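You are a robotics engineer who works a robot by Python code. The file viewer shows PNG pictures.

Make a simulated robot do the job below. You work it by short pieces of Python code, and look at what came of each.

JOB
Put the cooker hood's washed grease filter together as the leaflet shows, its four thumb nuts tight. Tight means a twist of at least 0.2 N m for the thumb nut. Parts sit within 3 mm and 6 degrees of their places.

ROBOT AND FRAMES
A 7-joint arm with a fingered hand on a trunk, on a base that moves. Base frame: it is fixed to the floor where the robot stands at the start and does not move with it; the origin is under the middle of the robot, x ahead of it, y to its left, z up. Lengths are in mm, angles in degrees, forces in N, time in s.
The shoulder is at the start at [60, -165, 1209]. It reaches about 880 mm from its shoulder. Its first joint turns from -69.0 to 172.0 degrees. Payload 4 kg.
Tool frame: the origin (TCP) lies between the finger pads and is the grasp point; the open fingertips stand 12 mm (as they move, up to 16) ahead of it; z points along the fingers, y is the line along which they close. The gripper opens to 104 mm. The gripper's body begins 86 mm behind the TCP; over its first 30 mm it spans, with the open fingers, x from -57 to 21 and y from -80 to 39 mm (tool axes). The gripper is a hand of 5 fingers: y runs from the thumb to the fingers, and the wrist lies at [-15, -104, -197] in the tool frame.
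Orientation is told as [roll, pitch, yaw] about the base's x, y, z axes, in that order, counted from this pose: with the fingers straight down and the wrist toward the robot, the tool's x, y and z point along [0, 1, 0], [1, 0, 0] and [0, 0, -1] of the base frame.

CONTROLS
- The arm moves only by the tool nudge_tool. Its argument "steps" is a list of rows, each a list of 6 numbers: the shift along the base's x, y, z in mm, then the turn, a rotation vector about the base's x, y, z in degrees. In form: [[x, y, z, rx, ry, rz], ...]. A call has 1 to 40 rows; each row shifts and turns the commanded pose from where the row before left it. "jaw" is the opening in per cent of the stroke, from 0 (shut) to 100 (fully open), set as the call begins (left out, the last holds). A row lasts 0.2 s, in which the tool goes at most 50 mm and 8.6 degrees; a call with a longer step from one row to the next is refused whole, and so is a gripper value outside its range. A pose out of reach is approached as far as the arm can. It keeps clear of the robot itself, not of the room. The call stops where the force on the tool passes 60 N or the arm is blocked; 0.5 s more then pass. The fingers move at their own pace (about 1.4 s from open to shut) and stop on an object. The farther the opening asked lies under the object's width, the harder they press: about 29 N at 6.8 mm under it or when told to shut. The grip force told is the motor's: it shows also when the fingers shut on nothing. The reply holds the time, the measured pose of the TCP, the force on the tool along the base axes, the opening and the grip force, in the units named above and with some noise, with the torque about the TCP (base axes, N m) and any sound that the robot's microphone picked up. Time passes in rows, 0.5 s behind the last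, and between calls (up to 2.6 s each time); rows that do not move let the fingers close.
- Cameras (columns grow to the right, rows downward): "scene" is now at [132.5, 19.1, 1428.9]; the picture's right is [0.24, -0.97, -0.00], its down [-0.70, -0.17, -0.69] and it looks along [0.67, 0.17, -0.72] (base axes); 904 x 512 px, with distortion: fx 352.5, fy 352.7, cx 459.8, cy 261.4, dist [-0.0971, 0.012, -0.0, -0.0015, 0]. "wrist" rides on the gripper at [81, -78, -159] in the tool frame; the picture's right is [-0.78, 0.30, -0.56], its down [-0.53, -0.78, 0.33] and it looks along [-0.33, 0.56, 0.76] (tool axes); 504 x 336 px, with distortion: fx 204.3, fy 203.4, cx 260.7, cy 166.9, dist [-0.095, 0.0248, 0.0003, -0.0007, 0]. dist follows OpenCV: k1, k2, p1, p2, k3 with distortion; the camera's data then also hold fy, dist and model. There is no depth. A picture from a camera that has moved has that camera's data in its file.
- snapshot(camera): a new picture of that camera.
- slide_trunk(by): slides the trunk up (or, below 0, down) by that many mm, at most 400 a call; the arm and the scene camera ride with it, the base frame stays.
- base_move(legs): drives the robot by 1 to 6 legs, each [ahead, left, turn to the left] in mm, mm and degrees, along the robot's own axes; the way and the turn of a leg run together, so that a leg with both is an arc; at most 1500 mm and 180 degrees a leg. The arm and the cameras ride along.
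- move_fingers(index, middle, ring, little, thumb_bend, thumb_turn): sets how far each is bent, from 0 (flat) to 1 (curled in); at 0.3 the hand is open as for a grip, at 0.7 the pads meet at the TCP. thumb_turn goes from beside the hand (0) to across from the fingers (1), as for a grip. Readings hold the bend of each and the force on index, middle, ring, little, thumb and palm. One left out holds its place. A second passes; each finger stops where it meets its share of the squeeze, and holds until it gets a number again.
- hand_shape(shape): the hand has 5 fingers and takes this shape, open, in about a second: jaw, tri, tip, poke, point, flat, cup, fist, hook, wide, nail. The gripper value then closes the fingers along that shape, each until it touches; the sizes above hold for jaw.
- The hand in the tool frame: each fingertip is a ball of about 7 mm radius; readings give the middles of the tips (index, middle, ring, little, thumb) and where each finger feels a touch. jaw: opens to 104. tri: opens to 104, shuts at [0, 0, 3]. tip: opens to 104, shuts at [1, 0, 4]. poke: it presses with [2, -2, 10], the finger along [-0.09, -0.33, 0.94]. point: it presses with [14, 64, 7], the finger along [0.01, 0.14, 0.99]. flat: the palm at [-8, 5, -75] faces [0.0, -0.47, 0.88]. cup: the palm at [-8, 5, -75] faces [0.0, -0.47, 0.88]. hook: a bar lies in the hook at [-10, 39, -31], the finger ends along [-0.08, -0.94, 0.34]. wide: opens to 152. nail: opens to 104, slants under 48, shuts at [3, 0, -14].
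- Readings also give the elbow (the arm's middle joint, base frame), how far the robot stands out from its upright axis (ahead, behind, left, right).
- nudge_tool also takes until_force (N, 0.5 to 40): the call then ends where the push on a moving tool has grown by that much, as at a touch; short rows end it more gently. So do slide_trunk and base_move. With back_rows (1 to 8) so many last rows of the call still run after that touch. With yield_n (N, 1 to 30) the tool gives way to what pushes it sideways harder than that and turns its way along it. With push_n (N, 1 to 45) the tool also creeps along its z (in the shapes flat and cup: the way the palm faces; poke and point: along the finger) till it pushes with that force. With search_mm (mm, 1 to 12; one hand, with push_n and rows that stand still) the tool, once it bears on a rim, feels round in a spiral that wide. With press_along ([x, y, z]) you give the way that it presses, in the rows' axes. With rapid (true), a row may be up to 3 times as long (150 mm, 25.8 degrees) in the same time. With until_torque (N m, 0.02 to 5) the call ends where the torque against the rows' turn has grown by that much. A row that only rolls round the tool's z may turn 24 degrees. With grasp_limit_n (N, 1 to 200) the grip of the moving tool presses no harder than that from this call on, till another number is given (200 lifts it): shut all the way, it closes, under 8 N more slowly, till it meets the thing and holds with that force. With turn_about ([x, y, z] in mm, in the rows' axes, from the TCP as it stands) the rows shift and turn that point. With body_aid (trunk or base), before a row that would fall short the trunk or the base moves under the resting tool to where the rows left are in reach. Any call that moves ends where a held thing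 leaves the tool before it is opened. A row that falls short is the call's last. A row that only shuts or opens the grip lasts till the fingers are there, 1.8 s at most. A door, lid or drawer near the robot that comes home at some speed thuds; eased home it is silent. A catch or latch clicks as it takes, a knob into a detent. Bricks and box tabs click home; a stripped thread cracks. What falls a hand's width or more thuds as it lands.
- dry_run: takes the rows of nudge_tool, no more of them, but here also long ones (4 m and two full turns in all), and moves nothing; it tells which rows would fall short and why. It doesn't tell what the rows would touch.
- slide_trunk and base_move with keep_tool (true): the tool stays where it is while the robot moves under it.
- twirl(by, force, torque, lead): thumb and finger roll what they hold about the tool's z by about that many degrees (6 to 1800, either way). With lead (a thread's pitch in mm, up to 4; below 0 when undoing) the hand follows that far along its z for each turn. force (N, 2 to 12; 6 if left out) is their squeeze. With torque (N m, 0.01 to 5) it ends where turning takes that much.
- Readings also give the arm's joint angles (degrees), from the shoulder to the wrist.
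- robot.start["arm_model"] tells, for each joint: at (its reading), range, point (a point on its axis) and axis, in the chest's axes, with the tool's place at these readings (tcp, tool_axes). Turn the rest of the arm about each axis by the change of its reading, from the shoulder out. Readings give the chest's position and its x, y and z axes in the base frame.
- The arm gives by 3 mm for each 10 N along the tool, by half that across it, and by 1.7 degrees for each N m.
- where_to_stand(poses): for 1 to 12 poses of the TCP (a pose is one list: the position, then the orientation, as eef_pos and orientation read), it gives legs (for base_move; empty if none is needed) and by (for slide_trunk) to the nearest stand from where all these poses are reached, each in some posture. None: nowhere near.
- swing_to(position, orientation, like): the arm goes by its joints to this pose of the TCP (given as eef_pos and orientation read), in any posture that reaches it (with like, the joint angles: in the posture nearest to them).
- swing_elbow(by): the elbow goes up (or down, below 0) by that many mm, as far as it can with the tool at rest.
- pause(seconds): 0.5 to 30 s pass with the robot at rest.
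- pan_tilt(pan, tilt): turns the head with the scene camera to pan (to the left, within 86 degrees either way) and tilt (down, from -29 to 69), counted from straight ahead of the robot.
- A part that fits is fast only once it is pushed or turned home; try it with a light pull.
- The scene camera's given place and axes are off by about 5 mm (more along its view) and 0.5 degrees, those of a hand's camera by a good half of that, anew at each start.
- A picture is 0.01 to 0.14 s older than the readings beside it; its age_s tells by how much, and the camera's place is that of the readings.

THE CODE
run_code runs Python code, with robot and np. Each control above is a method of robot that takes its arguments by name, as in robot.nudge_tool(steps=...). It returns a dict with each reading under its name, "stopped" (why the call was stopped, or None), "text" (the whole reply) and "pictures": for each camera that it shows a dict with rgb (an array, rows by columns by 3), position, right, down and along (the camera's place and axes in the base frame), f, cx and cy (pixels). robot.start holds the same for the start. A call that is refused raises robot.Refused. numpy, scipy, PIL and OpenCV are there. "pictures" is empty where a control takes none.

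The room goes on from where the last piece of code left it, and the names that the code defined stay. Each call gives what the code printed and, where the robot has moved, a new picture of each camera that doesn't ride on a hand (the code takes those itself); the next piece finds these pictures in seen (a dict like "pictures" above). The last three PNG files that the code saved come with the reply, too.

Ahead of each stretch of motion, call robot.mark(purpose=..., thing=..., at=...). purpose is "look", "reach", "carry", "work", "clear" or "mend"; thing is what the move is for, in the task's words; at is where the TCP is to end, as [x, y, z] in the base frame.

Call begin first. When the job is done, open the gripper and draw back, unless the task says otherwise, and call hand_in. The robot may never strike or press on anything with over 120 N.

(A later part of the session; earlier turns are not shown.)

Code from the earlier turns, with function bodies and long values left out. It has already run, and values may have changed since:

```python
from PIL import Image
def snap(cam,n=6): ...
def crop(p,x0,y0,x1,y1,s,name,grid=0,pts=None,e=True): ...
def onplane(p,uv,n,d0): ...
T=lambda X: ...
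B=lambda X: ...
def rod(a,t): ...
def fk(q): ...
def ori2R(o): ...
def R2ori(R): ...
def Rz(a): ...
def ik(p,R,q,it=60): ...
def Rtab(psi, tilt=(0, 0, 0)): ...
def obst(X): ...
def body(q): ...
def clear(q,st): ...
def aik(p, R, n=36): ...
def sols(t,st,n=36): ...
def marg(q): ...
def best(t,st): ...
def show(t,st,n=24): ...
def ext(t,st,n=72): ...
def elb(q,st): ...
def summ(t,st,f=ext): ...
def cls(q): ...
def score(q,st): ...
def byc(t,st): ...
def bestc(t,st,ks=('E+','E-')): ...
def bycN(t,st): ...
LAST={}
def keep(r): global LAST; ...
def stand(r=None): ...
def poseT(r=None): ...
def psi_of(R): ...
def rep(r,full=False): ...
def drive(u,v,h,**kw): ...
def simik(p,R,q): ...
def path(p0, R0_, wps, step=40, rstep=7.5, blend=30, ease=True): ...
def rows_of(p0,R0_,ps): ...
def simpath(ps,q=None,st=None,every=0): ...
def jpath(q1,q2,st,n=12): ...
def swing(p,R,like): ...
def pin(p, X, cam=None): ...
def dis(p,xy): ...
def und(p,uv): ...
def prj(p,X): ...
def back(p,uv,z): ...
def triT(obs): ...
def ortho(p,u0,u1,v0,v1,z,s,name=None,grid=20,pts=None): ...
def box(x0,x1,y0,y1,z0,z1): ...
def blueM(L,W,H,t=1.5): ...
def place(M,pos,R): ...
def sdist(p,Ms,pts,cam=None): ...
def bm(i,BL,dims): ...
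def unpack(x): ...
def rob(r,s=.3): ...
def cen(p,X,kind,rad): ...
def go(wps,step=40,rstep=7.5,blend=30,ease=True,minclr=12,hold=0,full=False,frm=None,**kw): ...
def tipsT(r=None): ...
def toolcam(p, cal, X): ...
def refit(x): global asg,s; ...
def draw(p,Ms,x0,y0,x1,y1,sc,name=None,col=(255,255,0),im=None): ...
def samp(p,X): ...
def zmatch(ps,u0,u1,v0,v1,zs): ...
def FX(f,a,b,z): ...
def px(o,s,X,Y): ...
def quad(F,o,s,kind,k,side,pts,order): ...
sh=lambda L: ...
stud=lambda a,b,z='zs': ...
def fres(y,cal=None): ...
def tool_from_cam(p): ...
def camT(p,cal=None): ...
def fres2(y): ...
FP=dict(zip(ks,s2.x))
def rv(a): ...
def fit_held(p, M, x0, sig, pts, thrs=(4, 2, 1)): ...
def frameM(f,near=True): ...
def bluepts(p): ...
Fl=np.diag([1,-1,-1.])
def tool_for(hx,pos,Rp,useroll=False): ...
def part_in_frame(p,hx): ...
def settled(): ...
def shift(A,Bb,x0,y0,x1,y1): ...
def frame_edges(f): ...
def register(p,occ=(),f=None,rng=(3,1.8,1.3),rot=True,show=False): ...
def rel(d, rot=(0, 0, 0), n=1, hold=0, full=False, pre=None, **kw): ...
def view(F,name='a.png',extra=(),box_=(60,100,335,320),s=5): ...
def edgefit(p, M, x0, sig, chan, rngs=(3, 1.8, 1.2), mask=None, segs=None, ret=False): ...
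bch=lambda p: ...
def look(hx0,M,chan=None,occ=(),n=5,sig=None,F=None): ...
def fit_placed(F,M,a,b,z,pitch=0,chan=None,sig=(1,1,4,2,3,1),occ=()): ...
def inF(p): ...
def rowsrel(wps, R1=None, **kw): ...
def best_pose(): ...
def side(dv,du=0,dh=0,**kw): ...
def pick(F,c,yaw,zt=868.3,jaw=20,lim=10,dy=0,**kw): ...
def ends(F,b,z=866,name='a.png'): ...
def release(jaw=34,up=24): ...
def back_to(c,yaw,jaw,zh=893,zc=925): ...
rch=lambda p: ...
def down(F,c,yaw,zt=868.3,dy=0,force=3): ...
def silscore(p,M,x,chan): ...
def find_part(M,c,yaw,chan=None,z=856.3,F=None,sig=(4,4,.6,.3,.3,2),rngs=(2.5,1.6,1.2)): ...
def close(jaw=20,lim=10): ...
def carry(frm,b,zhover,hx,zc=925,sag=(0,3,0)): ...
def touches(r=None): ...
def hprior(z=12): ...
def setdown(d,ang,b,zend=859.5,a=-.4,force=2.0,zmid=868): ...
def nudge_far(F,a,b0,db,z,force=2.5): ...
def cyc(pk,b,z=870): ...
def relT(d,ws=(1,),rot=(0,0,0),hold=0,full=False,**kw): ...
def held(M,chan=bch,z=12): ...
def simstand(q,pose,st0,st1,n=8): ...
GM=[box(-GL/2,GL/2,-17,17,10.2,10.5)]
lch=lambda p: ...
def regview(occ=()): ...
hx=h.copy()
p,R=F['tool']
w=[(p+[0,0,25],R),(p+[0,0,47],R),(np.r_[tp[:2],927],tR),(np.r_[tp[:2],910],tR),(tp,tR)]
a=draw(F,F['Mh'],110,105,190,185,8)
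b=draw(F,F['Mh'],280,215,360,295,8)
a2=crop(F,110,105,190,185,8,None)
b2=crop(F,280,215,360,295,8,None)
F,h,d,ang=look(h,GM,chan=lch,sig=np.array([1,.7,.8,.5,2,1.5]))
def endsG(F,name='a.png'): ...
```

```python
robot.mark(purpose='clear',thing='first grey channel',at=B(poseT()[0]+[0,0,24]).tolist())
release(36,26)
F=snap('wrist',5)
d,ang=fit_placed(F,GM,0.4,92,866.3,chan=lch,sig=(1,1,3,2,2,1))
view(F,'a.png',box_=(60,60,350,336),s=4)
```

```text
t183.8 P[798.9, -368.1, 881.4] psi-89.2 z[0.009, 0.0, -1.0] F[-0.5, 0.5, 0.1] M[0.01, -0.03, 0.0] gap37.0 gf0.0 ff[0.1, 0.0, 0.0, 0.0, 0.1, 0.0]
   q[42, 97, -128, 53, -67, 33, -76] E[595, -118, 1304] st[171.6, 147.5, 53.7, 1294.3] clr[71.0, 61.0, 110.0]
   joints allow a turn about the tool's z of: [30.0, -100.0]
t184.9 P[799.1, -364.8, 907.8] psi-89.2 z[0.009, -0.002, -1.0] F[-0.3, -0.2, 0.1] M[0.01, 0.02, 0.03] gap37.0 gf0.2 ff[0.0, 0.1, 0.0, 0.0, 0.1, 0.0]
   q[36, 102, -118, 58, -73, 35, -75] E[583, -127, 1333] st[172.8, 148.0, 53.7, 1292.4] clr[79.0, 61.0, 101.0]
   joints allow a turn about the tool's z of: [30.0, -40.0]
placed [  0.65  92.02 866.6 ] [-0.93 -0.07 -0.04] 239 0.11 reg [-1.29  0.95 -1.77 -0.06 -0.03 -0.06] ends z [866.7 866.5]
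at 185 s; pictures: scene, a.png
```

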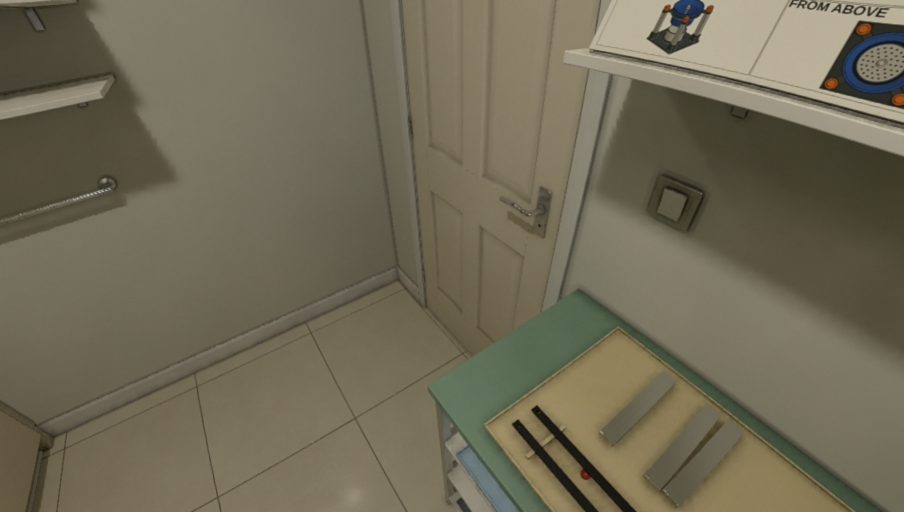

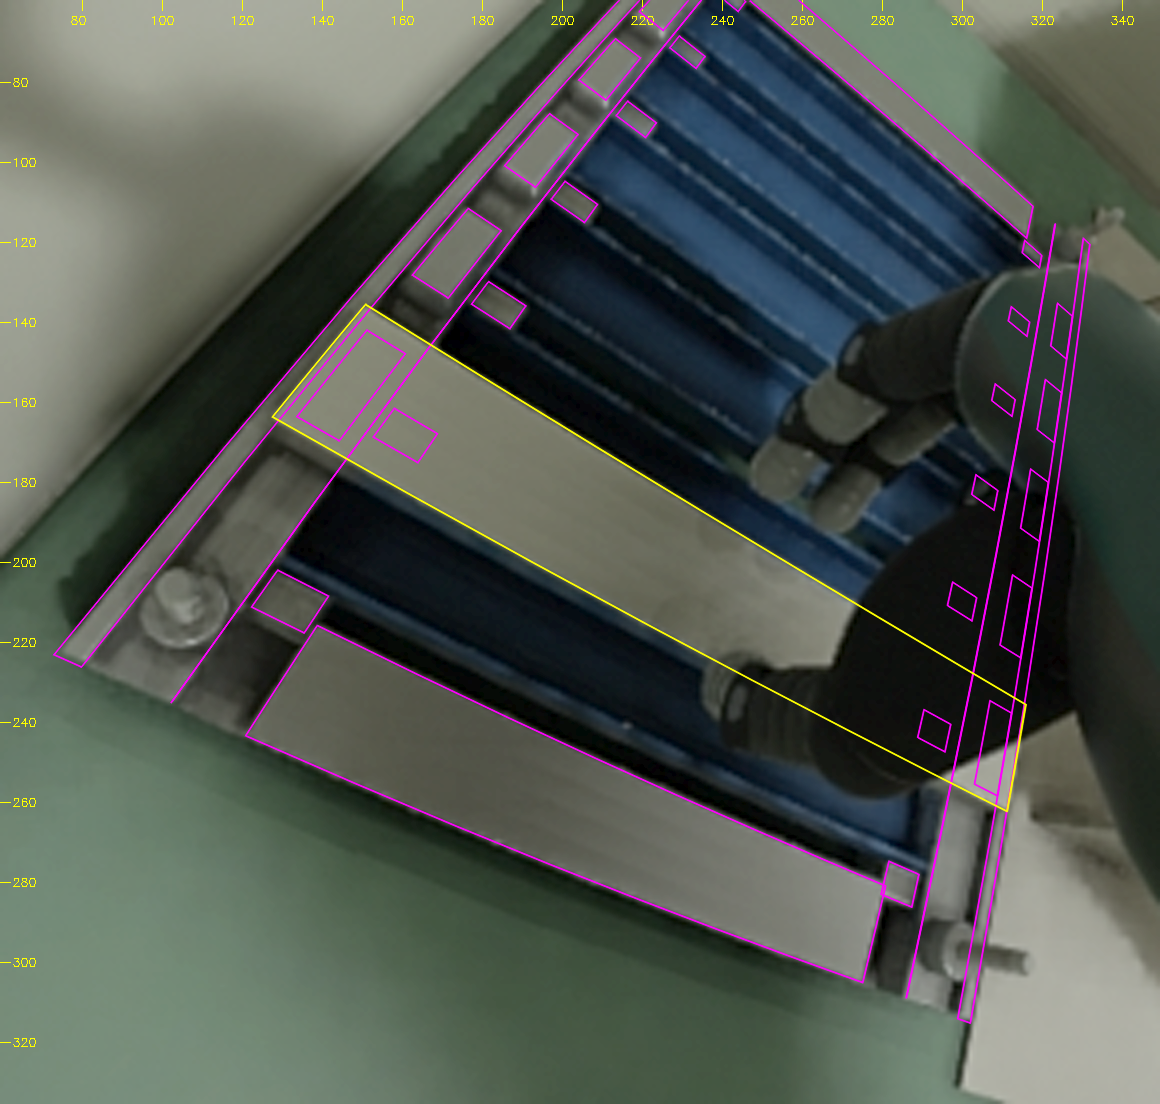

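```python
def wback(p,R,c,yaw,zh=893,zc=930):
    Rg=Rtab(yaw-90)
    return [(np.r_[p[:2]+[-2,15],max(zc-6,p[2])],R),([790,-200,zc],Rtab(-90)),([c[0]+2,c[1]-22,zh+18],Rg),([c[0],c[1]-2,zh],Rg)]
def wcarry(p,R,tp,tR,zc=932):
    w=[(p+[0,0,16],R),(p+[5,-15,zc-8-p[2]],R),([790,min(-200,p[1]-60),zc],tR),([tp[0],max(tp[1]+25,min(-345,tp[1]+60)),zc],tR),([tp[0],tp[1],tp[2]+18],tR),(tp,tR)]
    return w
p,R=poseT();q0=np.array(LAST['joint angles']);st0=stand()
def cyc(q,p,R,st,c,yaw,b):
    w=wback(p,R,c,yaw);w+=[([c[0],c[1],868.3],Rtab(yaw-90))]
    q1,c1,ok1=simpath(path(p,R,w,40,7.5,18),q,st)
    p1=np.r_[c,868.3];R1=Rtab(yaw-90);tp=FX(FP,0,b,879);tR=Rtab(-89.2)
    q2,c2,ok2=simpath(path(p1,R1,wcarry(p1,R1,tp,tR),36,7.5,14),q1,st)
    return q1,c1,ok1,q2,c2,ok2,tp,tR
for v,z in ((90,1293),(60,1293),(60,1330),(20,1330),(-20,1350),(-40,1350),(-60,1388)):
    st=(172,v,53.7,z)
    q,cm,cl=simstand(q0,(p,R),st0,st)
    pp,RR=p,R;print(st,q.round(),cm.round())
    for c_,y_,b in (((750,316.5),-.7,46),((749,214),-1,0),((752,160),-4,-46),((716,-99),-2,-92)):
        q1,c1,ok1,q,c2,ok2,pp,RR=cyc(q,pp,RR,st,c_,y_,b)
        print('   ',b,q1.round().astype(int).tolist(),c1.tolist(),ok1,q.round().astype(int).tolist(),c2.tolist(),ok2)
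```

```text
code17:15: RuntimeWarning: divide by zero encountered in scalar divide
  q=np.clip(q+dq*min(1,15/np.abs(dq).max()),QR[:,0],QR[:,1])
(172, 90, 53.7, 1293) [   7.  102. -133.   58.  -24.   75.   62.] [410. 407. 154.  14.]
    46 [7, 102, -133, 112, -50, 52, 90] [375.0, 408.0, 155.0, 14.0] False [-25, 130, -91, 139, -8, 22, 113] [228.0, 273.0, 109.0, 5.0] False
    0 [-25, 130, -79, 139, -30, 22, 119] [229.0, 272.0, 105.0, 5.0] False [-25, 115, -79, 139, 10, 22, 116] [229.0, 272.0, 106.0, 5.0] False
    -46 [-25, 116, -64, 139, -3, 24, 131] [229.0, 312.0, 129.0, 5.0] False [-53, 102, -64, 139, 13, 18, 129] [238.0, 315.0, 129.0, 5.0] False
    -92 [-53, 102, -64, 139, 13, 19, 129] [238.0, 405.0, 289.0, 5.0] False [-53, 102, -64, 139, 13, 16, 129] [238.0, 405.0, 289.0, 5.0] False
(172, 60, 53.7, 1293) [   6.  102. -133.   58.  -24.   75.   62.] [390. 406. 153.  14.]
    46 [-1, 102, -133, 137, -78, 39, 132] [316.0, 398.0, 146.0, 7.0] False [-1, 118, -127, 137, -41, 9, 125] [230.0, 328.0, 77.0, 7.0] False
    0 [11, 100, -95, 137, -33, 9, 125] [226.0, 327.0, 74.0, 7.0] False [11, 129, -129, 137, -51, 9, 125] [247.0, 303.0, 50.0, 7.0] False
    -46 [17, 122, -106, 137, -31, 9, 95] [226.0, 303.0, 50.0, 7.0] False [17, 120, -125, 137, -26, 11, 95] [225.0, 347.0, 96.0, 7.0] False
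    -92 [17, 135, -110, 137, -22, 13, 95] [225.0, 298.0, 45.0, 7.0] False [41, 135, -108, 137, 12, 13, 60] [222.0, 297.0, 44.0, 7.0] False
(172, 60, 53.7, 1330) [   5.  102. -133.   58.  -17.   72.   67.] [406. 405. 152.  14.]
    46 [5, 123, -136, 99, -67, 37, 81] [292.0, 312.0, 59.0, 7.0] False [5, 132, -136, 138, -45, 24, 106] [228.0, 283.0, 30.0, 6.0] False
    0 [5, 132, -136, 138, -75, 31, 106] [227.0, 283.0, 30.0, 6.0] False [5, 132, -136, 138, -44, 13, 106] [228.0, 283.0, 30.0, 6.0] False
    -46 [5, 132, -136, 138, -72, 29, 106] [227.0, 283.0, 30.0, 6.0] False [5, 136, -136, 138, -41, 19, 106] [228.0, 274.0, 21.0, 6.0] False
    -92 [5, 136, -136, 138, -56, 25, 106] [225.0, 274.0, 21.0, 6.0] False [5, 139, -136, 138, -40, 21, 106] [228.0, 266.0, 13.0, 6.0] False
(172, 20, 53.7, 1330) [  15.  102. -133.   58.  -19.   73.   67.] [383. 422. 170.  14.]
    46 [0, 102, -133, 137, -78, 34, 136] [278.0, 399.0, 146.0, 7.0] False [0, 102, -133, 137, -55, 34, 135] [254.0, 399.0, 146.0, 7.0] False
    0 [0, 102, -133, 137, -75, 19, 135] [221.0, 397.0, 144.0, 7.0] False [0, 117, -133, 137, -54, 19, 135] [220.0, 329.0, 76.0, 7.0] False
    -46 [0, 117, -122, 137, -65, 19, 135] [220.0, 329.0, 76.0, 7.0] False [0, 117, -145, 137, -65, 19, 135] [220.0, 328.0, 75.0, 2.0] False
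    -92 [0, 117, -137, 137, -65, 19, 135] [219.0, 328.0, 75.0, 2.0] False [0, 117, -144, 137, -65, 19, 135] [221.0, 328.0, 75.0, 3.0] False
(172, -20, 53.7, 1350) [  14.  102. -133.   58.  -21.   72.   67.] [372. 420. 168.  14.]
    46 [81, 102, -133, 132, -52, -28, 76] [245.0, 420.0, 179.0, 10.0] False [34, 102, -133, 132, -52, -28, 76] [262.0, 470.0, 255.0, 12.0] False
    0 [76, 102, -133, 132, -52, -28, 76] [262.0, 466.0, 251.0, 12.0] False [31, 102, -133, 132, -52, -28, 76] [262.0, 461.0, 244.0, 12.0] False
    -46 [58, 102, -133, 132, -52, -28, 76] [262.0, 460.0, 243.0, 12.0] False [30, 102, -133, 132, -52, -28, 76] [262.0, 458.0, 240.0, 12.0] False
    -92 [49, 102, -133, 132, -52, -28, 76] [262.0, 458.0, 240.0, 12.0] False [29, 102, -133, 132, -52, -28, 76] [262.0, 455.0, 236.0, 12.0] False
(172, -40, 53.7, 1350) [  14.  102. -133.   58.  -26.   72.   65.] [363. 419. 167.  14.]
    46 [0, 102, -133, 89, -52, 44, 87] [232.0, 399.0, 146.0, 11.0] False [4, 131, -133, 143, -49, 22, 110] [161.0, 288.0, 35.0, 1.0] False
    0 [4, 131, -133, 143, -49, 22, 110] [161.0, 288.0, 35.0, 1.0] False [4, 135, -133, 143, -49, 7, 110] [161.0, 276.0, 23.0, 1.0] False
    -46 [4, 135, -133, 143, -49, 7, 110] [194.0, 276.0, 23.0, 1.0] False [4, 120, -133, 143, -49, -5, 110] [194.0, 276.0, 23.0, 1.0] False
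    -92 [4, 131, -133, 143, -49, 9, 110] [181.0, 287.0, 35.0, 1.0] False [4, 116, -118, 143, -18, 5, 97] [177.0, 287.0, 35.0, 1.0] False
(172, -60, 53.7, 1388) [  14.  102. -133.   58.  -24.   55.   64.] [377. 420. 169.  14.]
    46 [14, 102, -104, 138, -57, 30, 107] [258.0, 421.0, 194.0, 6.0] False [14, 102, -116, 138, -57, 30, 107] [261.0, 422.0, 197.0, 6.0] False
    0 [14, 102, -108, 138, -57, 30, 107] [260.0, 422.0, 197.0, 6.0] False [14, 102, -116, 138, -57, 30, 107] [261.0, 422.0, 197.0, 6.0] False
    -46 [14, 102, -112, 138, -57, 30, 107] [261.0, 422.0, 197.0, 6.0] False [14, 102, -115, 138, -57, 30, 107] [263.0, 422.0, 198.0, 6.0] False
    -92 [14, 102, -115, 138, -57, 30, 107] [263.0, 422.0, 198.0, 6.0] False [14, 102, -115, 138, -57, 30, 107] [263.0, 422.0, 198.0, 6.0] False
at 185 s; pictures: none, as the robot has not moved
```

```python
import types,dis as _d
names=set()
def gl(co):
    s=set(co.co_names)
    for c_ in co.co_consts:
        if isinstance(c_,types.CodeType): s|=gl(c_)
    return s
```

```text
at 185 s; pictures: none, as the robot has not moved
```

```python
am=robot.start['arm_model'];print(type(am), am if not isinstance(am,dict) else {k:am[k] for k in am})
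used=set()
for k,f_ in list(globals().items()):
    if isinstance(f_,types.FunctionType) and f_.__globals__ is globals(): 
        used|={i.argval for co in [f_.__code__]+[c_ for c_ in f_.__code__.co_consts if isinstance(c_,types.CodeType)] for i in _d.get_instructions(co) if i.opname=='LOAD_GLOBAL'}
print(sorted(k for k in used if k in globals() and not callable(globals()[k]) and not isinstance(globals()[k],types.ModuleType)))
```

```text
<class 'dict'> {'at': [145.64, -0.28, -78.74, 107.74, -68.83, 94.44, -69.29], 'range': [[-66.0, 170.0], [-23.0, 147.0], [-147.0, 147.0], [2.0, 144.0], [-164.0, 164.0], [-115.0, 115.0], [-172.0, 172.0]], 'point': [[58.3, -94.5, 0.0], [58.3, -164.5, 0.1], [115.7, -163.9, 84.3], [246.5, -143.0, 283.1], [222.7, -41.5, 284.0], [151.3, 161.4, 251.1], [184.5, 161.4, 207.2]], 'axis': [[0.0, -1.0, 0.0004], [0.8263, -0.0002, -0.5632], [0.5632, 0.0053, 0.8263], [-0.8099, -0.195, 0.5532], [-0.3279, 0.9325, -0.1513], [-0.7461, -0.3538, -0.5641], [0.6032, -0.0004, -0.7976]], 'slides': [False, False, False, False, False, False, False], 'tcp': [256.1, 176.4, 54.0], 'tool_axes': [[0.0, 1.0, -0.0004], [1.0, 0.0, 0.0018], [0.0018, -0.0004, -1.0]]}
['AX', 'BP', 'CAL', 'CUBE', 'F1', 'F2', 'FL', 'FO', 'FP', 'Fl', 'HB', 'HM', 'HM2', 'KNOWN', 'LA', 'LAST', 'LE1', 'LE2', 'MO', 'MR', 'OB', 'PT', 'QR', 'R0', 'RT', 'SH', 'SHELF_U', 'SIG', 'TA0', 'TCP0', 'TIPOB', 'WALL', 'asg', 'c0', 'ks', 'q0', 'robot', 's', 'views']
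at 185 s; pictures: none, as the robot has not moved
```

```python
q0=np.array(am['at'])
qn=np.array(LAST['joint angles']);st0=stand();x_,Rr,_,_=fk(qn);print(Rz(st0[2])@x_+[st0[0],st0[1],st0[3]],poseT()[0],clear(qn,st0))
p,R=poseT()
for v,z in ((90,1293),(60,1293),(60,1330),(20,1330),(-20,1350),(-40,1350),(-60,1388)):
    st=(172,v,53.7,z)
    q,cm,cl=simstand(qn,(p,R),st0,st)
    pp,RR=p,R;print(st,q.round(),cm.round())
    for c_,y_,b in (((750,316.5),-.7,46),((749,214),-1,0),((752,160),-4,-46),((716,-99),-2,-92)):
        q1,c1,ok1,q,c2,ok2,pp,RR=cyc(q,pp,RR,st,c_,y_,b)
        print('   ',b,q1.round().astype(int).tolist(),c1.tolist(),ok1,q.round().astype(int).tolist(),c2.tolist(),ok2)
```

```text
[ 799.61534618 -366.62761639  912.43164839] [ 799.14248686 -364.83172243  907.8       ] [79.19264655390288, 60.77764856181034, 100.65391819061944]
(172, 90, 53.7, 1293) [  32.  105. -106.   69.  -89.   42.  -60.] [74. 60. 94. 31.]
    46 [61, 37, -77, 58, -116, 110, -15] [81.0, 62.0, 88.0, 0.0] True [61, 100, -137, 55, -80, 38, -72] [47.0, 59.0, 107.0, 3.0] True
    0 [60, 55, -85, 79, -109, 105, -9] [54.0, 60.0, 106.0, 7.0] True [36, 89, -143, 41, -28, 30, -100] [47.0, 58.0, 106.0, 4.0] True
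    -46 [44, 61, -64, 84, -117, 109, -11] [55.0, 59.0, 86.0, 3.0] True [-16, 72, -138, 7, 32, 45, -120] [-7.0, 58.0, 84.0, 2.0] False
    -92 [16, 98, -69, 105, -111, 73, -13] [30.0, 58.0, 72.0, 2.0] True [-11, 73, -144, 16, 36, 36, -123] [-7.0, 57.0, 72.0, 3.0] False
(172, 60, 53.7, 1293) [  31.  106. -101.   74.  -94.   45.  -54.] [72. 60. 93. 32.]
    46 [63, 31, -78, 50, -116, 109, -17] [78.0, 62.0, 88.0, 1.0] True [49, 101, -123, 62, -86, 40, -64] [50.0, 59.0, 102.0, 0.0] True
    0 [58, 50, -79, 74, -112, 108, -10] [58.0, 60.0, 102.0, 4.0] True [54, 96, -139, 51, -66, 34, -79] [47.0, 58.0, 101.0, 2.0] True
    -46 [55, 58, -78, 80, -111, 106, -9] [55.0, 59.0, 100.0, 6.0] True [24, 84, -144, 34, -4, 31, -113] [36.0, 58.0, 99.0, 3.0] True
    -92 [25, 95, -73, 106, -112, 79, -12] [53.0, 58.0, 82.0, 4.0] True [-12, 74, -132, 15, 26, 39, -122] [-1.0, 57.0, 82.0, 9.0] False
(172, 60, 53.7, 1330) [  32.  100. -106.   70.  -93.   42.  -52.] [77. 60. 77. 31.]
    46 [60, 27, -76, 42, -120, 105, -20] [83.0, 62.0, 74.0, 4.0] True [29, 92, -116, 56, -74, 33, -66] [61.0, 59.0, 73.0, 2.0] True
    0 [52, 46, -74, 68, -118, 106, -13] [68.0, 60.0, 74.0, 5.0] True [27, 86, -129, 43, -42, 28, -88] [53.0, 58.0, 72.0, 4.0] True
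    -46 [51, 54, -76, 75, -114, 103, -10] [64.0, 59.0, 75.0, 9.0] True [3, 75, -134, 21, 7, 35, -114] [23.0, 58.0, 74.0, 7.0] True
    -92 [37, 90, -88, 101, -114, 76, -11] [49.0, 58.0, 75.0, 8.0] True [-10, 73, -126, 17, 15, 32, -118] [7.0, 57.0, 75.0, 2.0] False
(172, 20, 53.7, 1330) [  32.  101. -100.   75.  -99.   48.  -46.] [75. 60. 75. 32.]
    46 [64, 14, -77, 20, -122, 101, -28] [81.0, 62.0, 74.0, 4.0] True [28, 95, -107, 64, -87, 38, -55] [63.0, 59.0, 72.0, 2.0] True
    0 [55, 39, -73, 60, -120, 107, -15] [69.0, 60.0, 73.0, 4.0] True [27, 92, -115, 54, -70, 32, -68] [59.0, 58.0, 71.0, 3.0] True
    -46 [51, 48, -72, 69, -117, 106, -12] [68.0, 59.0, 72.0, 5.0] True [23, 85, -128, 41, -36, 29, -92] [52.0, 58.0, 71.0, 4.0] True
    -92 [36, 85, -83, 101, -114, 82, -9] [63.0, 58.0, 74.0, 19.0] True [-5, 71, -135, 13, 17, 40, -115] [9.0, 57.0, 74.0, 7.0] True
(172, -20, 53.7, 1350) [  33.   98.  -98.   78. -103.   52.  -40.] [76. 60. 67. 33.]
    46 [64, 13, -82, 21, -119, 96, -25] [81.0, 62.0, 66.0, 4.0] False [33, 93, -107, 67, -95, 43, -47] [65.0, 59.0, 67.0, 7.0] False
    0 [59, 30, -81, 45, -116, 102, -18] [71.0, 60.0, 67.0, 8.0] True [30, 91, -113, 59, -83, 36, -57] [64.0, 58.0, 66.0, 7.0] True
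    -46 [56, 40, -80, 57, -114, 102, -13] [70.0, 59.0, 67.0, 9.0] True [28, 87, -122, 49, -60, 30, -73] [60.0, 58.0, 66.0, 8.0] True
    -92 [43, 79, -89, 97, -113, 84, -7] [70.0, 58.0, 67.0, 26.0] True [17, 79, -132, 33, -19, 29, -100] [47.0, 57.0, 67.0, 14.0] True
(172, -40, 53.7, 1350) [  33.   97.  -95.   80. -105.   55.  -38.] [75. 60. 66. 34.]
    46 [65, 9, -80, 13, -119, 93, -28] [81.0, 62.0, 65.0, 7.0] False [51, 94, -121, 70, -100, 47, -44] [64.0, 59.0, 70.0, 11.0] False
    0 [65, 25, -96, 38, -104, 97, -19] [68.0, 60.0, 70.0, 14.0] True [51, 92, -128, 63, -90, 40, -52] [64.0, 58.0, 70.0, 13.0] True
    -46 [65, 36, -97, 53, -102, 96, -12] [68.0, 59.0, 70.0, 15.0] True [52, 89, -142, 53, -70, 32, -65] [63.0, 58.0, 69.0, 5.0] True
    -92 [62, 76, -109, 96, -109, 82, -5] [69.0, 58.0, 70.0, 9.0] True [33, 82, -143, 41, -31, 27, -91] [55.0, 57.0, 69.0, 3.0] True
(172, -60, 53.7, 1388) [  34.   91.  -98.   76. -106.   55.  -35.] [78. 60. 52. 34.]
    46 [63, 13, -86, 24, -115, 88, -20] [85.0, 62.0, 50.0, 13.0] False [34, 87, -107, 65, -98, 45, -41] [69.0, 59.0, 50.0, 10.0] False
    0 [61, 12, -88, 13, -112, 92, -29] [75.0, 60.0, 50.0, 11.0] False [31, 86, -112, 59, -88, 38, -49] [69.0, 58.0, 50.0, 13.0] True
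    -46 [59, 27, -88, 36, -110, 95, -19] [74.0, 59.0, 50.0, 15.0] True [27, 83, -118, 50, -71, 32, -62] [66.0, 58.0, 50.0, 14.0] True
    -92 [49, 69, -97, 88, -112, 82, -5] [74.0, 58.0, 50.0, 29.0] True [19, 77, -124, 37, -41, 29, -84] [55.0, 57.0, 49.0, 22.0] True
at 185 s; pictures: none, as the robot has not moved
```

```python
c,yaw=np.array([750,316.5]),-.7
w=wback(p,R,c,yaw)+[([c[0],c[1],868.3],Rtab(yaw-90))]
q1,c1,ok1=simpath(path(p,R,w,40,7.5,18),qn,st0,every=3);print(q1.round(),c1,ok1)
for dv,dz in ((-190,57),(-170,57),(-200,70)):
    st=(st0[0],st0[1]+dv,st0[2],st0[3]+dz);p1=np.r_[c,868.3]+[0,dv,dz];R1=Rtab(yaw-90);tp=FX(FP,0,46,879);tR=Rtab(-89.2)
    q,c2,ok=simpath(path(p1,R1,wcarry(p1,R1,tp,tR)[2:],36,7.5,14),q1,st);print(st,q.round(),c2,ok)
    pp,RR=tp,tR
    for c_,y_,b in (((749,214),-1,0),((752,160),-4,-46),((716,-99),-2,-92)):
        q1_,c1,ok1,q,c2,ok2,pp,RR=cyc(q,pp,RR,st,c_,y_,b)
        print('   ',b,q1_.round().astype(int).tolist(),c1.tolist(),ok1,q.round().astype(int).tolist(),c2.tolist(),ok2)
```

```text
0 [798.0, -352.0, 919.0] [34, 104, -113, 62, -78, 37, -71] [583.0, -135.0, 1343.0] [86.0, 62.0, 98.0] True
   3 [792.0, -240.0, 928.0] [29, 110, -93, 83, -98, 51, -49] [576.0, -134.0, 1376.0] [126.0, 66.0, 90.0] True
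   6 [784.0, -125.0, 927.0] [29, 107, -80, 95, -105, 67, -35] [585.0, -127.0, 1364.0] [164.0, 73.0, 85.0] True
   9 [775.0, -11.0, 923.0] [32, 97, -70, 100, -109, 85, -25] [609.0, -109.0, 1317.0] [212.0, 81.0, 93.0] True
   12 [767.0, 104.0, 918.0] [37, 82, -63, 98, -112, 102, -18] [637.0, -61.0, 1245.0] [200.0, 90.0, 138.0] True
   15 [758.0, 218.0, 914.0] [46, 64, -61, 90, -117, 114, -14] [654.0, 24.0, 1183.0] [256.0, 98.0, 192.0] True
   18 [750.0, 315.0, 882.0] [58, 48, -75, 73, -114, 111, -11] [656.0, 123.0, 1169.0] [349.0, 106.0, 202.0] True
[  57.   47.  -76.   71. -115.  110.  -12.] [86. 62. 85.  1.] True
(np.float64(172.82177941374107), np.float64(-41.95378235068543), np.float64(53.70149515537993), np.float64(1349.4)) [  29.   93. -100.   70.  -98.   46.  -43.] [66. 59. 64.  6.] True
    0 [59, 25, -77, 38, -120, 102, -21] [71.0, 60.0, 64.0, 6.0] True [26, 92, -104, 63, -89, 39, -51] [66.0, 58.0, 63.0, 5.0] True
    -46 [55, 35, -75, 52, -118, 104, -15] [71.0, 59.0, 63.0, 6.0] True [23, 89, -111, 54, -74, 33, -64] [63.0, 58.0, 62.0, 5.0] True
    -92 [37, 76, -79, 96, -115, 88, -7] [71.0, 58.0, 63.0, 26.0] True [20, 84, -121, 42, -44, 29, -85] [55.0, 57.0, 63.0, 24.0] True
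(np.float64(172.82177941374107), np.float64(-21.95378235068543), np.float64(53.70149515537993), np.float64(1349.4)) [  28.   93. -102.   67.  -95.   43.  -46.] [66. 59. 64.  6.] True
    0 [58, 29, -77, 45, -120, 103, -18] [71.0, 60.0, 64.0, 6.0] True [25, 91, -107, 60, -84, 36, -56] [65.0, 58.0, 63.0, 5.0] True
    -46 [54, 39, -75, 57, -118, 104, -13] [71.0, 59.0, 64.0, 7.0] True [22, 87, -115, 50, -63, 30, -71] [60.0, 58.0, 63.0, 6.0] True
    -92 [37, 78, -82, 97, -114, 85, -7] [70.0, 58.0, 64.0, 28.0] True [15, 80, -126, 34, -25, 29, -97] [49.0, 57.0, 64.0, 21.0] True
(np.float64(172.82177941374107), np.float64(-51.95378235068543), np.float64(53.70149515537993), np.float64(1362.4)) [ 27.  91. -98.  69. -99.  46. -42.] [67. 59. 58.  6.] True
    0 [60, 20, -78, 28, -121, 99, -24] [73.0, 60.0, 58.0, 8.0] True [24, 90, -102, 63, -90, 39, -49] [67.0, 58.0, 57.0, 6.0] True
    -46 [55, 32, -76, 47, -119, 102, -17] [73.0, 59.0, 58.0, 8.0] True [20, 88, -107, 54, -76, 33, -61] [64.0, 58.0, 57.0, 6.0] True
    -92 [37, 73, -79, 93, -115, 88, -7] [72.0, 58.0, 58.0, 26.0] True [16, 83, -116, 42, -49, 29, -81] [56.0, 57.0, 57.0, 24.0] True
at 185 s; pictures: none, as the robot has not moved
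```

```python
robot.mark(purpose='reach',thing='second grey channel',at=B([750,316.5,868.3]).tolist())
p,R=best_pose()
go(wback(p,R,c,yaw),step=40,blend=18,frm=(p,R),jaw=44)
F,c,yaw=find_part(GM,c,yaw,chan=rch)
draw(F,F['Mh'],80,60,350,336,4,'a.png')
```

```text
t189.9 P[749.4, 314.0, 894.5] psi-90.7 z[-0.003, 0.0, -1.0] F[-0.5, -0.8, 0.4] M[0.02, -0.02, -0.03] gap43.5 gf0.1 ff[0.0, 0.0, 0.0, 0.0, 0.1, 0.0]
   q[67, 51, -89, 76, -106, 107, -8] E[661, 125, 1203] st[173.6, 151.4, 53.7, 1293.8] clr[357.0, 106.0, 166.0]
   joints allow a turn about the tool's z of: [180.0, -150.0]
found [749.3 317.  857.3] -0.44 256 0.17 [(17.5, np.float64(317.0)), (17.5, np.float64(317.0)), (17.5, np.float64(317.0)), (13.9, np.float64(317.0)), (17.5, np.float64(317.0))] tool [748.9 313.3 895. ]
at 190 s; pictures: scene, a.png
```

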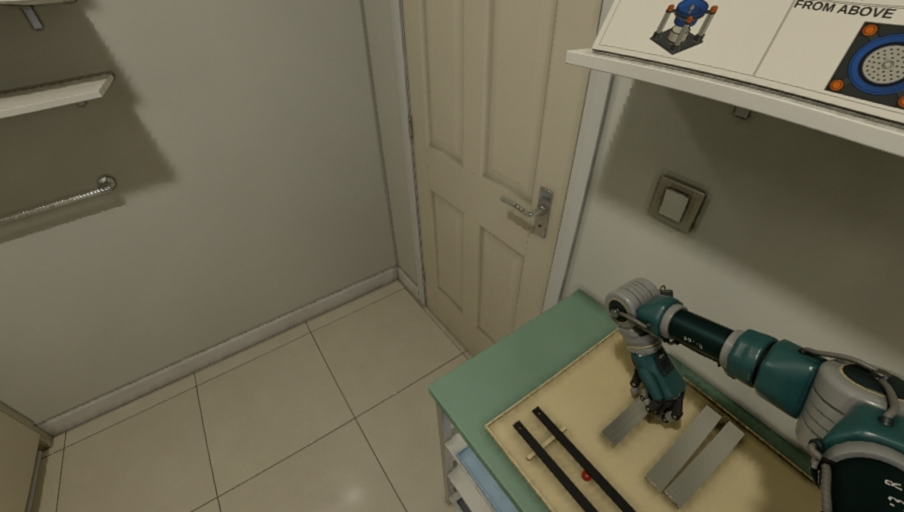

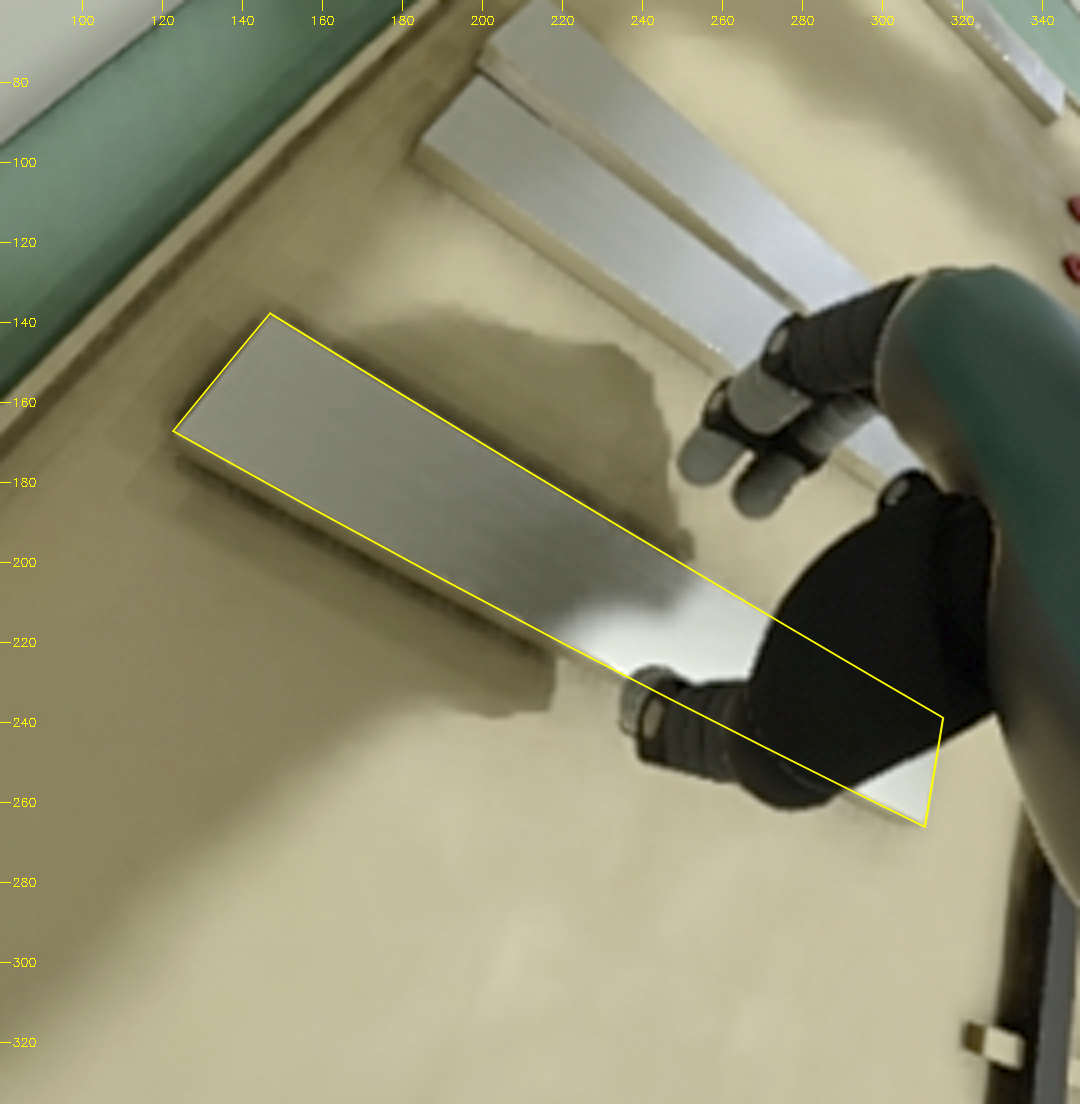

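```python
t,R=F['tool'];Rg=Rtab(yaw-90.2)
go([([c[0],c[1],880],Rg),([c[0],c[1],c[2]+12.2],Rg)],step=10,blend=3,frm=(t,R))
close(20,12)
G,hx=held(GM,rch)
G['off']=np.zeros(3);t,R=tool_from_cam(G)
draw(G,place(GM,t+R@hx[:3],R@rv(hx[3:])@Fl),80,60,350,336,4,'a.png')
```

```text
t190.9 P[750.0, 316.3, 867.3] psi-90.6 z[-0.0, -0.003, -1.0] F[-0.0, -0.1, 0.0] M[-0.03, 0.02, -0.02] gap43.5 gf0.0 ff[0.0, 0.1, 0.0, 0.0, 0.0, 0.0]
   q[65, 48, -90, 72, -107, 104, -9] E[660, 136, 1196] st[173.6, 151.7, 53.7, 1293.8] clr[364.0, 105.0, 178.0]
   joints allow a turn about the tool's z of: [180.0, -150.0]
t192.2 P[749.9, 316.3, 867.3] psi-90.6 z[-0.0, -0.003, -1.0] F[-0.3, 0.2, 0.4] M[-0.02, -0.03, 0.02] gap31.0 gf11.8 ff[4.8, 4.6, 0.0, 0.0, 9.3, 0.1]
   q[65, 48, -90, 72, -107, 104, -9] E[660, 136, 1196] st[173.6, 151.7, 53.7, 1293.8] clr[364.0, 105.0, 178.0]
   mean force: [-0.23, 0.13, 0.09] / touch: [[9.6, 18.5, 3.7], [-9.4, 17.9, 3.1], -, -, [0.5, -16.4, 3.2]] / joints allow a turn about the tool's z of: [180.0, -150.0]
in hand [-0.87  1.24 11.65 -0.09  0.14  0.11] 198 0.26 [ 0.   0.9 12.   0.   0.  -0.6]
at 192 s; pictures: scene, a.png
```

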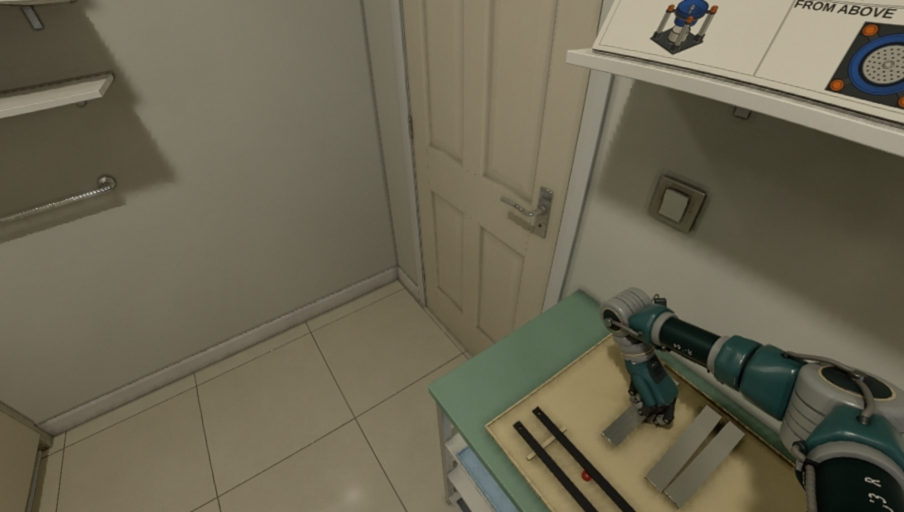

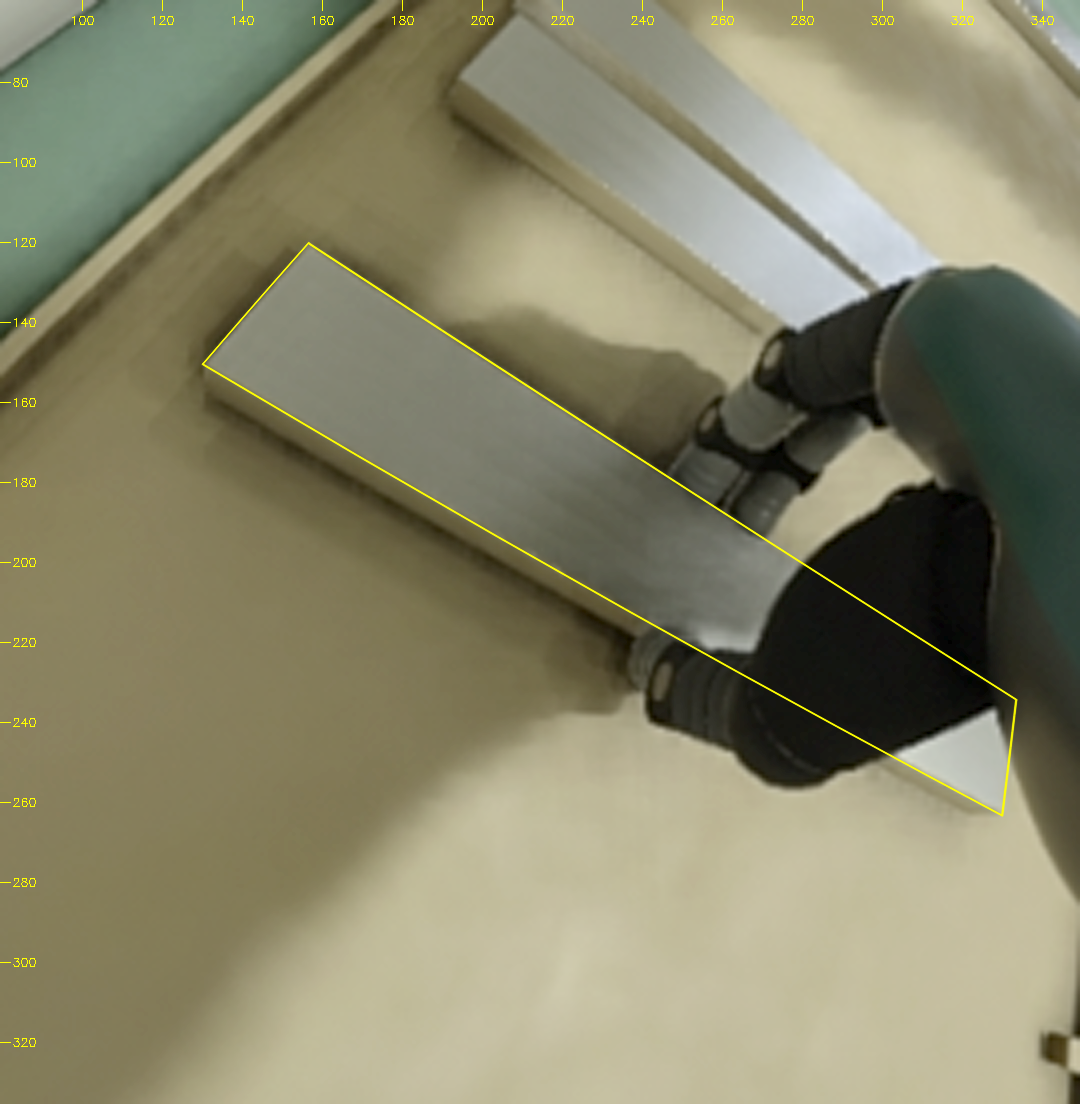

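```python
tp,tR=tool_for(hx,FX(FP,0.5,46,877.5),Rz(FP['yaw']))
robot.mark(purpose='carry',thing='second grey channel',at=B(tp-[0,0,11]).tolist())
rep(robot.slide_trunk(by=57))
side(-190)
p,R=best_pose()
tp=tp+[0,2.5,1]
w=wcarry(p,R,tp,tR)[2:]
ps=path(p,R,w,36,7.5,14)
for a_,R_ in ps[-9:]: print(a_.round(1),round(psi_of(R_),1))
print(simpath(ps))
```

```text
t193.5 P[750.0, 317.6, 924.6] psi-90.6 z[-0.0, -0.003, -1.0] F[-0.1, 0.3, -0.8] M[-0.01, 0.0, -0.03] gap31.0 gf12.3 ff[4.8, 4.5, 0.1, 0.0, 9.2, 0.0]
   q[65, 49, -90, 72, -107, 104, -9] E[660, 133, 1252] st[172.6, 152.5, 53.7, 1349.9] clr[381.0, 106.0, 124.0]
   touch: [[7.7, 17.6, 3.8], [-9.0, 17.8, 3.3], -, -, [-0.5, -15.9, 3.2]]
t195.7 P[749.6, 129.1, 925.3] psi-90.6 z[-0.0, -0.003, -1.0] F[0.3, -0.9, -0.6] M[0.0, 0.01, 0.03] gap31.0 gf11.9 ff[4.7, 4.5, 0.0, 0.0, 9.3, 0.0]
   q[66, 49, -90, 73, -107, 104, -9] E[657, -46, 1251] st[172.4, -35.2, 53.7, 1349.7] clr[213.0, 107.0, 124.0]
   touch: [[7.7, 17.8, 4.3], [-8.6, 17.9, 3.2], -, -, [0.5, -15.7, 2.9]]
[ 786.3 -169.8  931.4] -89.2
[ 790.3 -205.2  932. ] -89.1
[ 792.9 -240.8  932. ] -89.1
[ 795.4 -276.4  932. ] -89.1
[ 797.9 -312.1  932. ] -89.1
[ 800.2 -347.4  930.8] -89.1
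[ 800.6 -380.9  919.3] -89.1
[ 800.6 -407.8  901.8] -89.1
[ 800.6 -409.   890.1] -89.1
(array([  46.22209462,   95.31364863, -114.36715397,   70.87164107,  -99.99489188,   47.90287513,  -44.95129329]), array([69., 57., 69., 11.]), True)
at 196 s; pictures: scene
```

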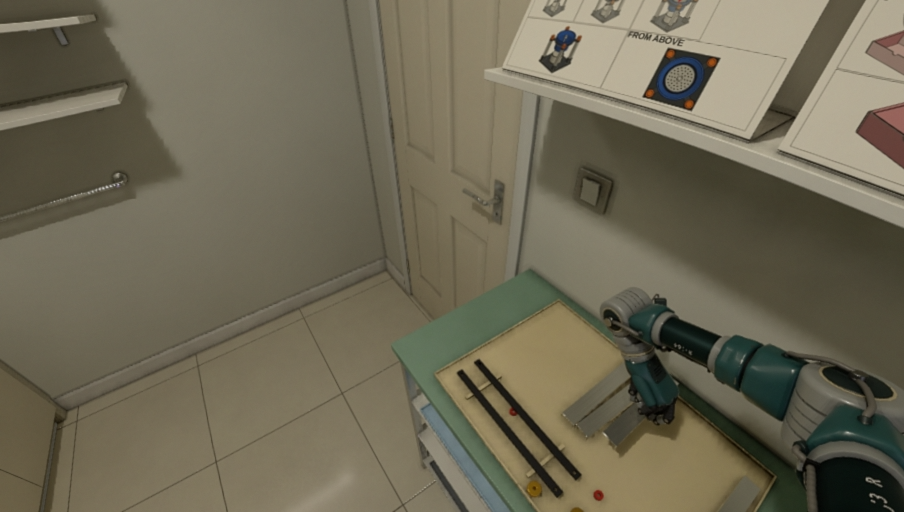

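```python
go(w,step=36,blend=14,frm=(p,R))
G1M=place(GM,FX(FP,.6,92,866.5),Rz(FP['yaw']))
GBOX=lambda b:place([box(-111,111,-17,17,0,10.5)],FX(FP,.6,b,866.5),Rz(FP['yaw']))
F,h,d,ang=look(hx,GM,chan=lch,occ=GBOX(92),sig=np.array([1,.7,.5,.3,.5,1.5]))
view(F,'a.png',box_=(60,100,350,336),s=4)
```

```text
t200.2 P[801.4, -408.9, 890.0] psi-89.0 z[-0.005, -0.0, -1.0] F[1.4, -0.3, -0.8] M[-0.02, 0.02, -0.01] gap30.0 gf12.5 ff[5.5, 4.2, 0.0, 0.0, 10.1, 0.0]
   q[44, 96, -112, 72, -101, 49, -44] E[601, -298, 1357] st[172.3, -40.9, 53.7, 1349.9] clr[71.0, 56.0, 73.0]
   touch: [[9.6, 17.6, 4.5], [-8.3, 18.2, 3.3], -, -, [0.2, -15.6, 3.1]] / joints allow a turn about the tool's z of: [60.0, -50.0]
held [-0.73  1.5  12.32  0.06  0.5  -0.52] 198 0.26 reg [-0.48  0.21 -1.5  -0.06 -0.   -0.01] 372 0.19 
  part a,b,z [  2.32  49.16 876.05] ang [ 0.08 -0.39  0.61]
at 200 s; pictures: scene, a.png
```

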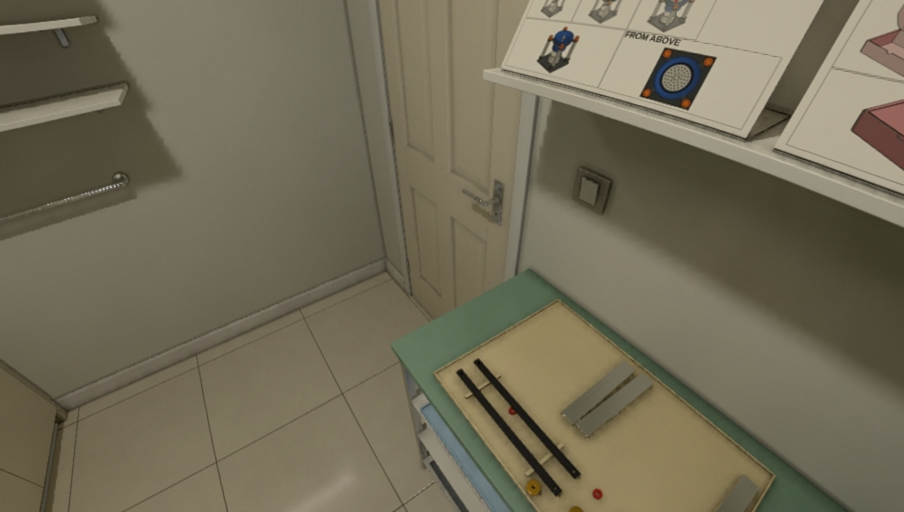

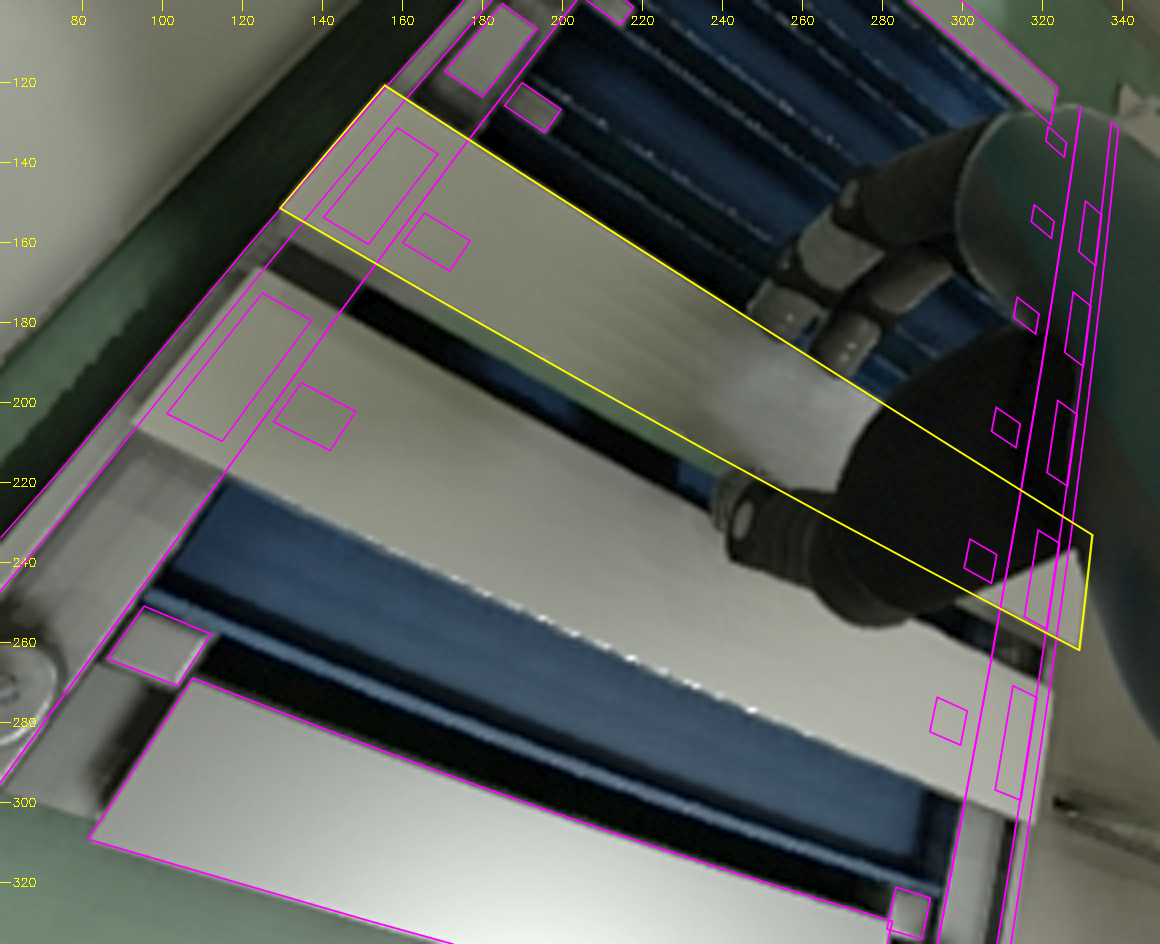

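```python
def corr(d,ang,b,dz,a0=0.55,k=1,**kw):
    return rel([a0-d[0],b-d[1],dz],rot=[0,-ang[1]*k,-ang[2]*k],**kw)
SG=np.array([1,.7,.5,.3,.7,1.5])
corr(d,ang,46,-1.6)
F,h,d,ang=look(h,GM,chan=lch,occ=GBOX(92),sig=SG)
```

```text
t200.8 P[799.7, -412.0, 887.9] psi-89.4 z[-0.011, 0.005, -1.0] F[0.2, -0.5, -0.6] M[-0.02, 0.01, 0.03] gap29.6 gf12.0 ff[5.3, 4.1, 0.0, 0.0, 9.2, 0.0]
   q[44, 95, -112, 71, -99, 48, -46] E[600, -296, 1355] st[172.4, -40.9, 53.8, 1349.9] clr[71.0, 56.0, 73.0]
   touch: [[8.9, 18.5, 4.0], [-8.8, 18.0, 4.0], -, -, [1.6, -16.2, 3.8]] / joints allow a turn about the tool's z of: [60.0, -50.0]
held [-0.39  1.25 12.56  0.07  1.22  0.09] 209 0.2 reg [-0.37 -0.08 -1.37 -0.03  0.    0.01] 367 0.2 
  part a,b,z [  0.48  45.99 873.11] ang [ 0.4  -0.67 -0.42]
at 201 s; pictures: scene
```

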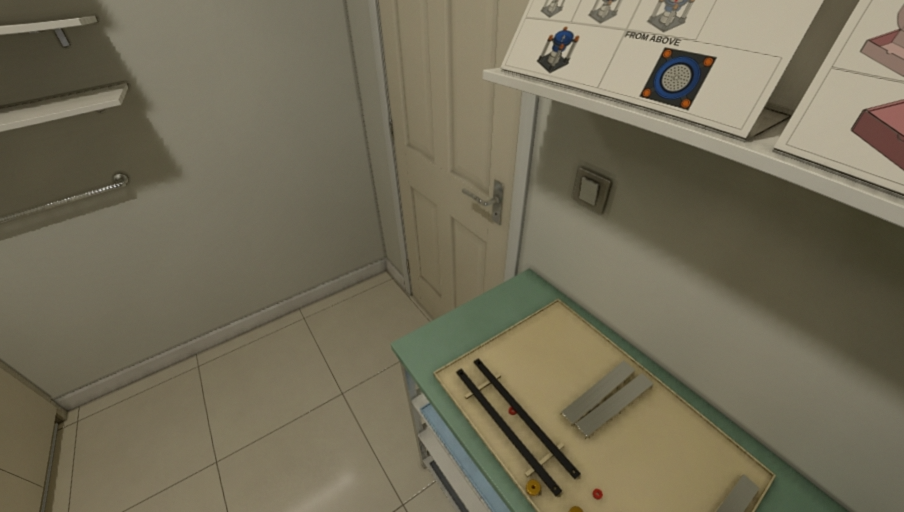

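```python
rel([0.05,0,-6.5],rot=[0,0.2,.3],n=4,pre=-0.6,until_force=3,hold=0)
F,h,d,ang=look(h,GM,chan=lch,occ=GBOX(92),sig=np.array([1,.7,.8,.5,2,1.5]))
endsG(F)
```

```text
t202.5 P[797.9, -412.2, 883.8] psi-89.4 z[-0.011, 0.005, -1.0] F[0.0, -0.7, -0.3] M[0.0, 0.0, 0.02] gap29.6 gf12.3 ff[5.5, 5.0, 0.1, 0.1, 15.5, 0.0]
   q[44, 95, -113, 70, -99, 48, -45] E[602, -297, 1351] st[172.6, -41.3, 53.7, 1349.8] clr[69.0, 57.0, 73.0]
   STOP stopped in row 5: the force on the tool changed by as much as was asked; the commanded pose now lies on the row's line, as far along as the tool got
   touch: [[9.1, 18.6, 4.3], [-8.6, 18.1, 3.6], -, -, [0.4, -17.6, 2.9]] / joints allow a turn about the tool's z of: [50.0, -50.0] / stopped in row 5: the force on the tool changed by as much as was asked; the commanded pose now lies on the row's line, as far along as the tool got
held [-0.35  1.63 12.8   0.35  1.28 -0.25] 209 0.18 reg [-0.49  0.09 -0.26 -0.04 -0.01 -0.14] 368 0.2 
  part a,b,z [ -0.43  45.51 869.36] ang [ 0.74 -0.67 -0.1 ]
at 202 s; pictures: scene, a.png
```

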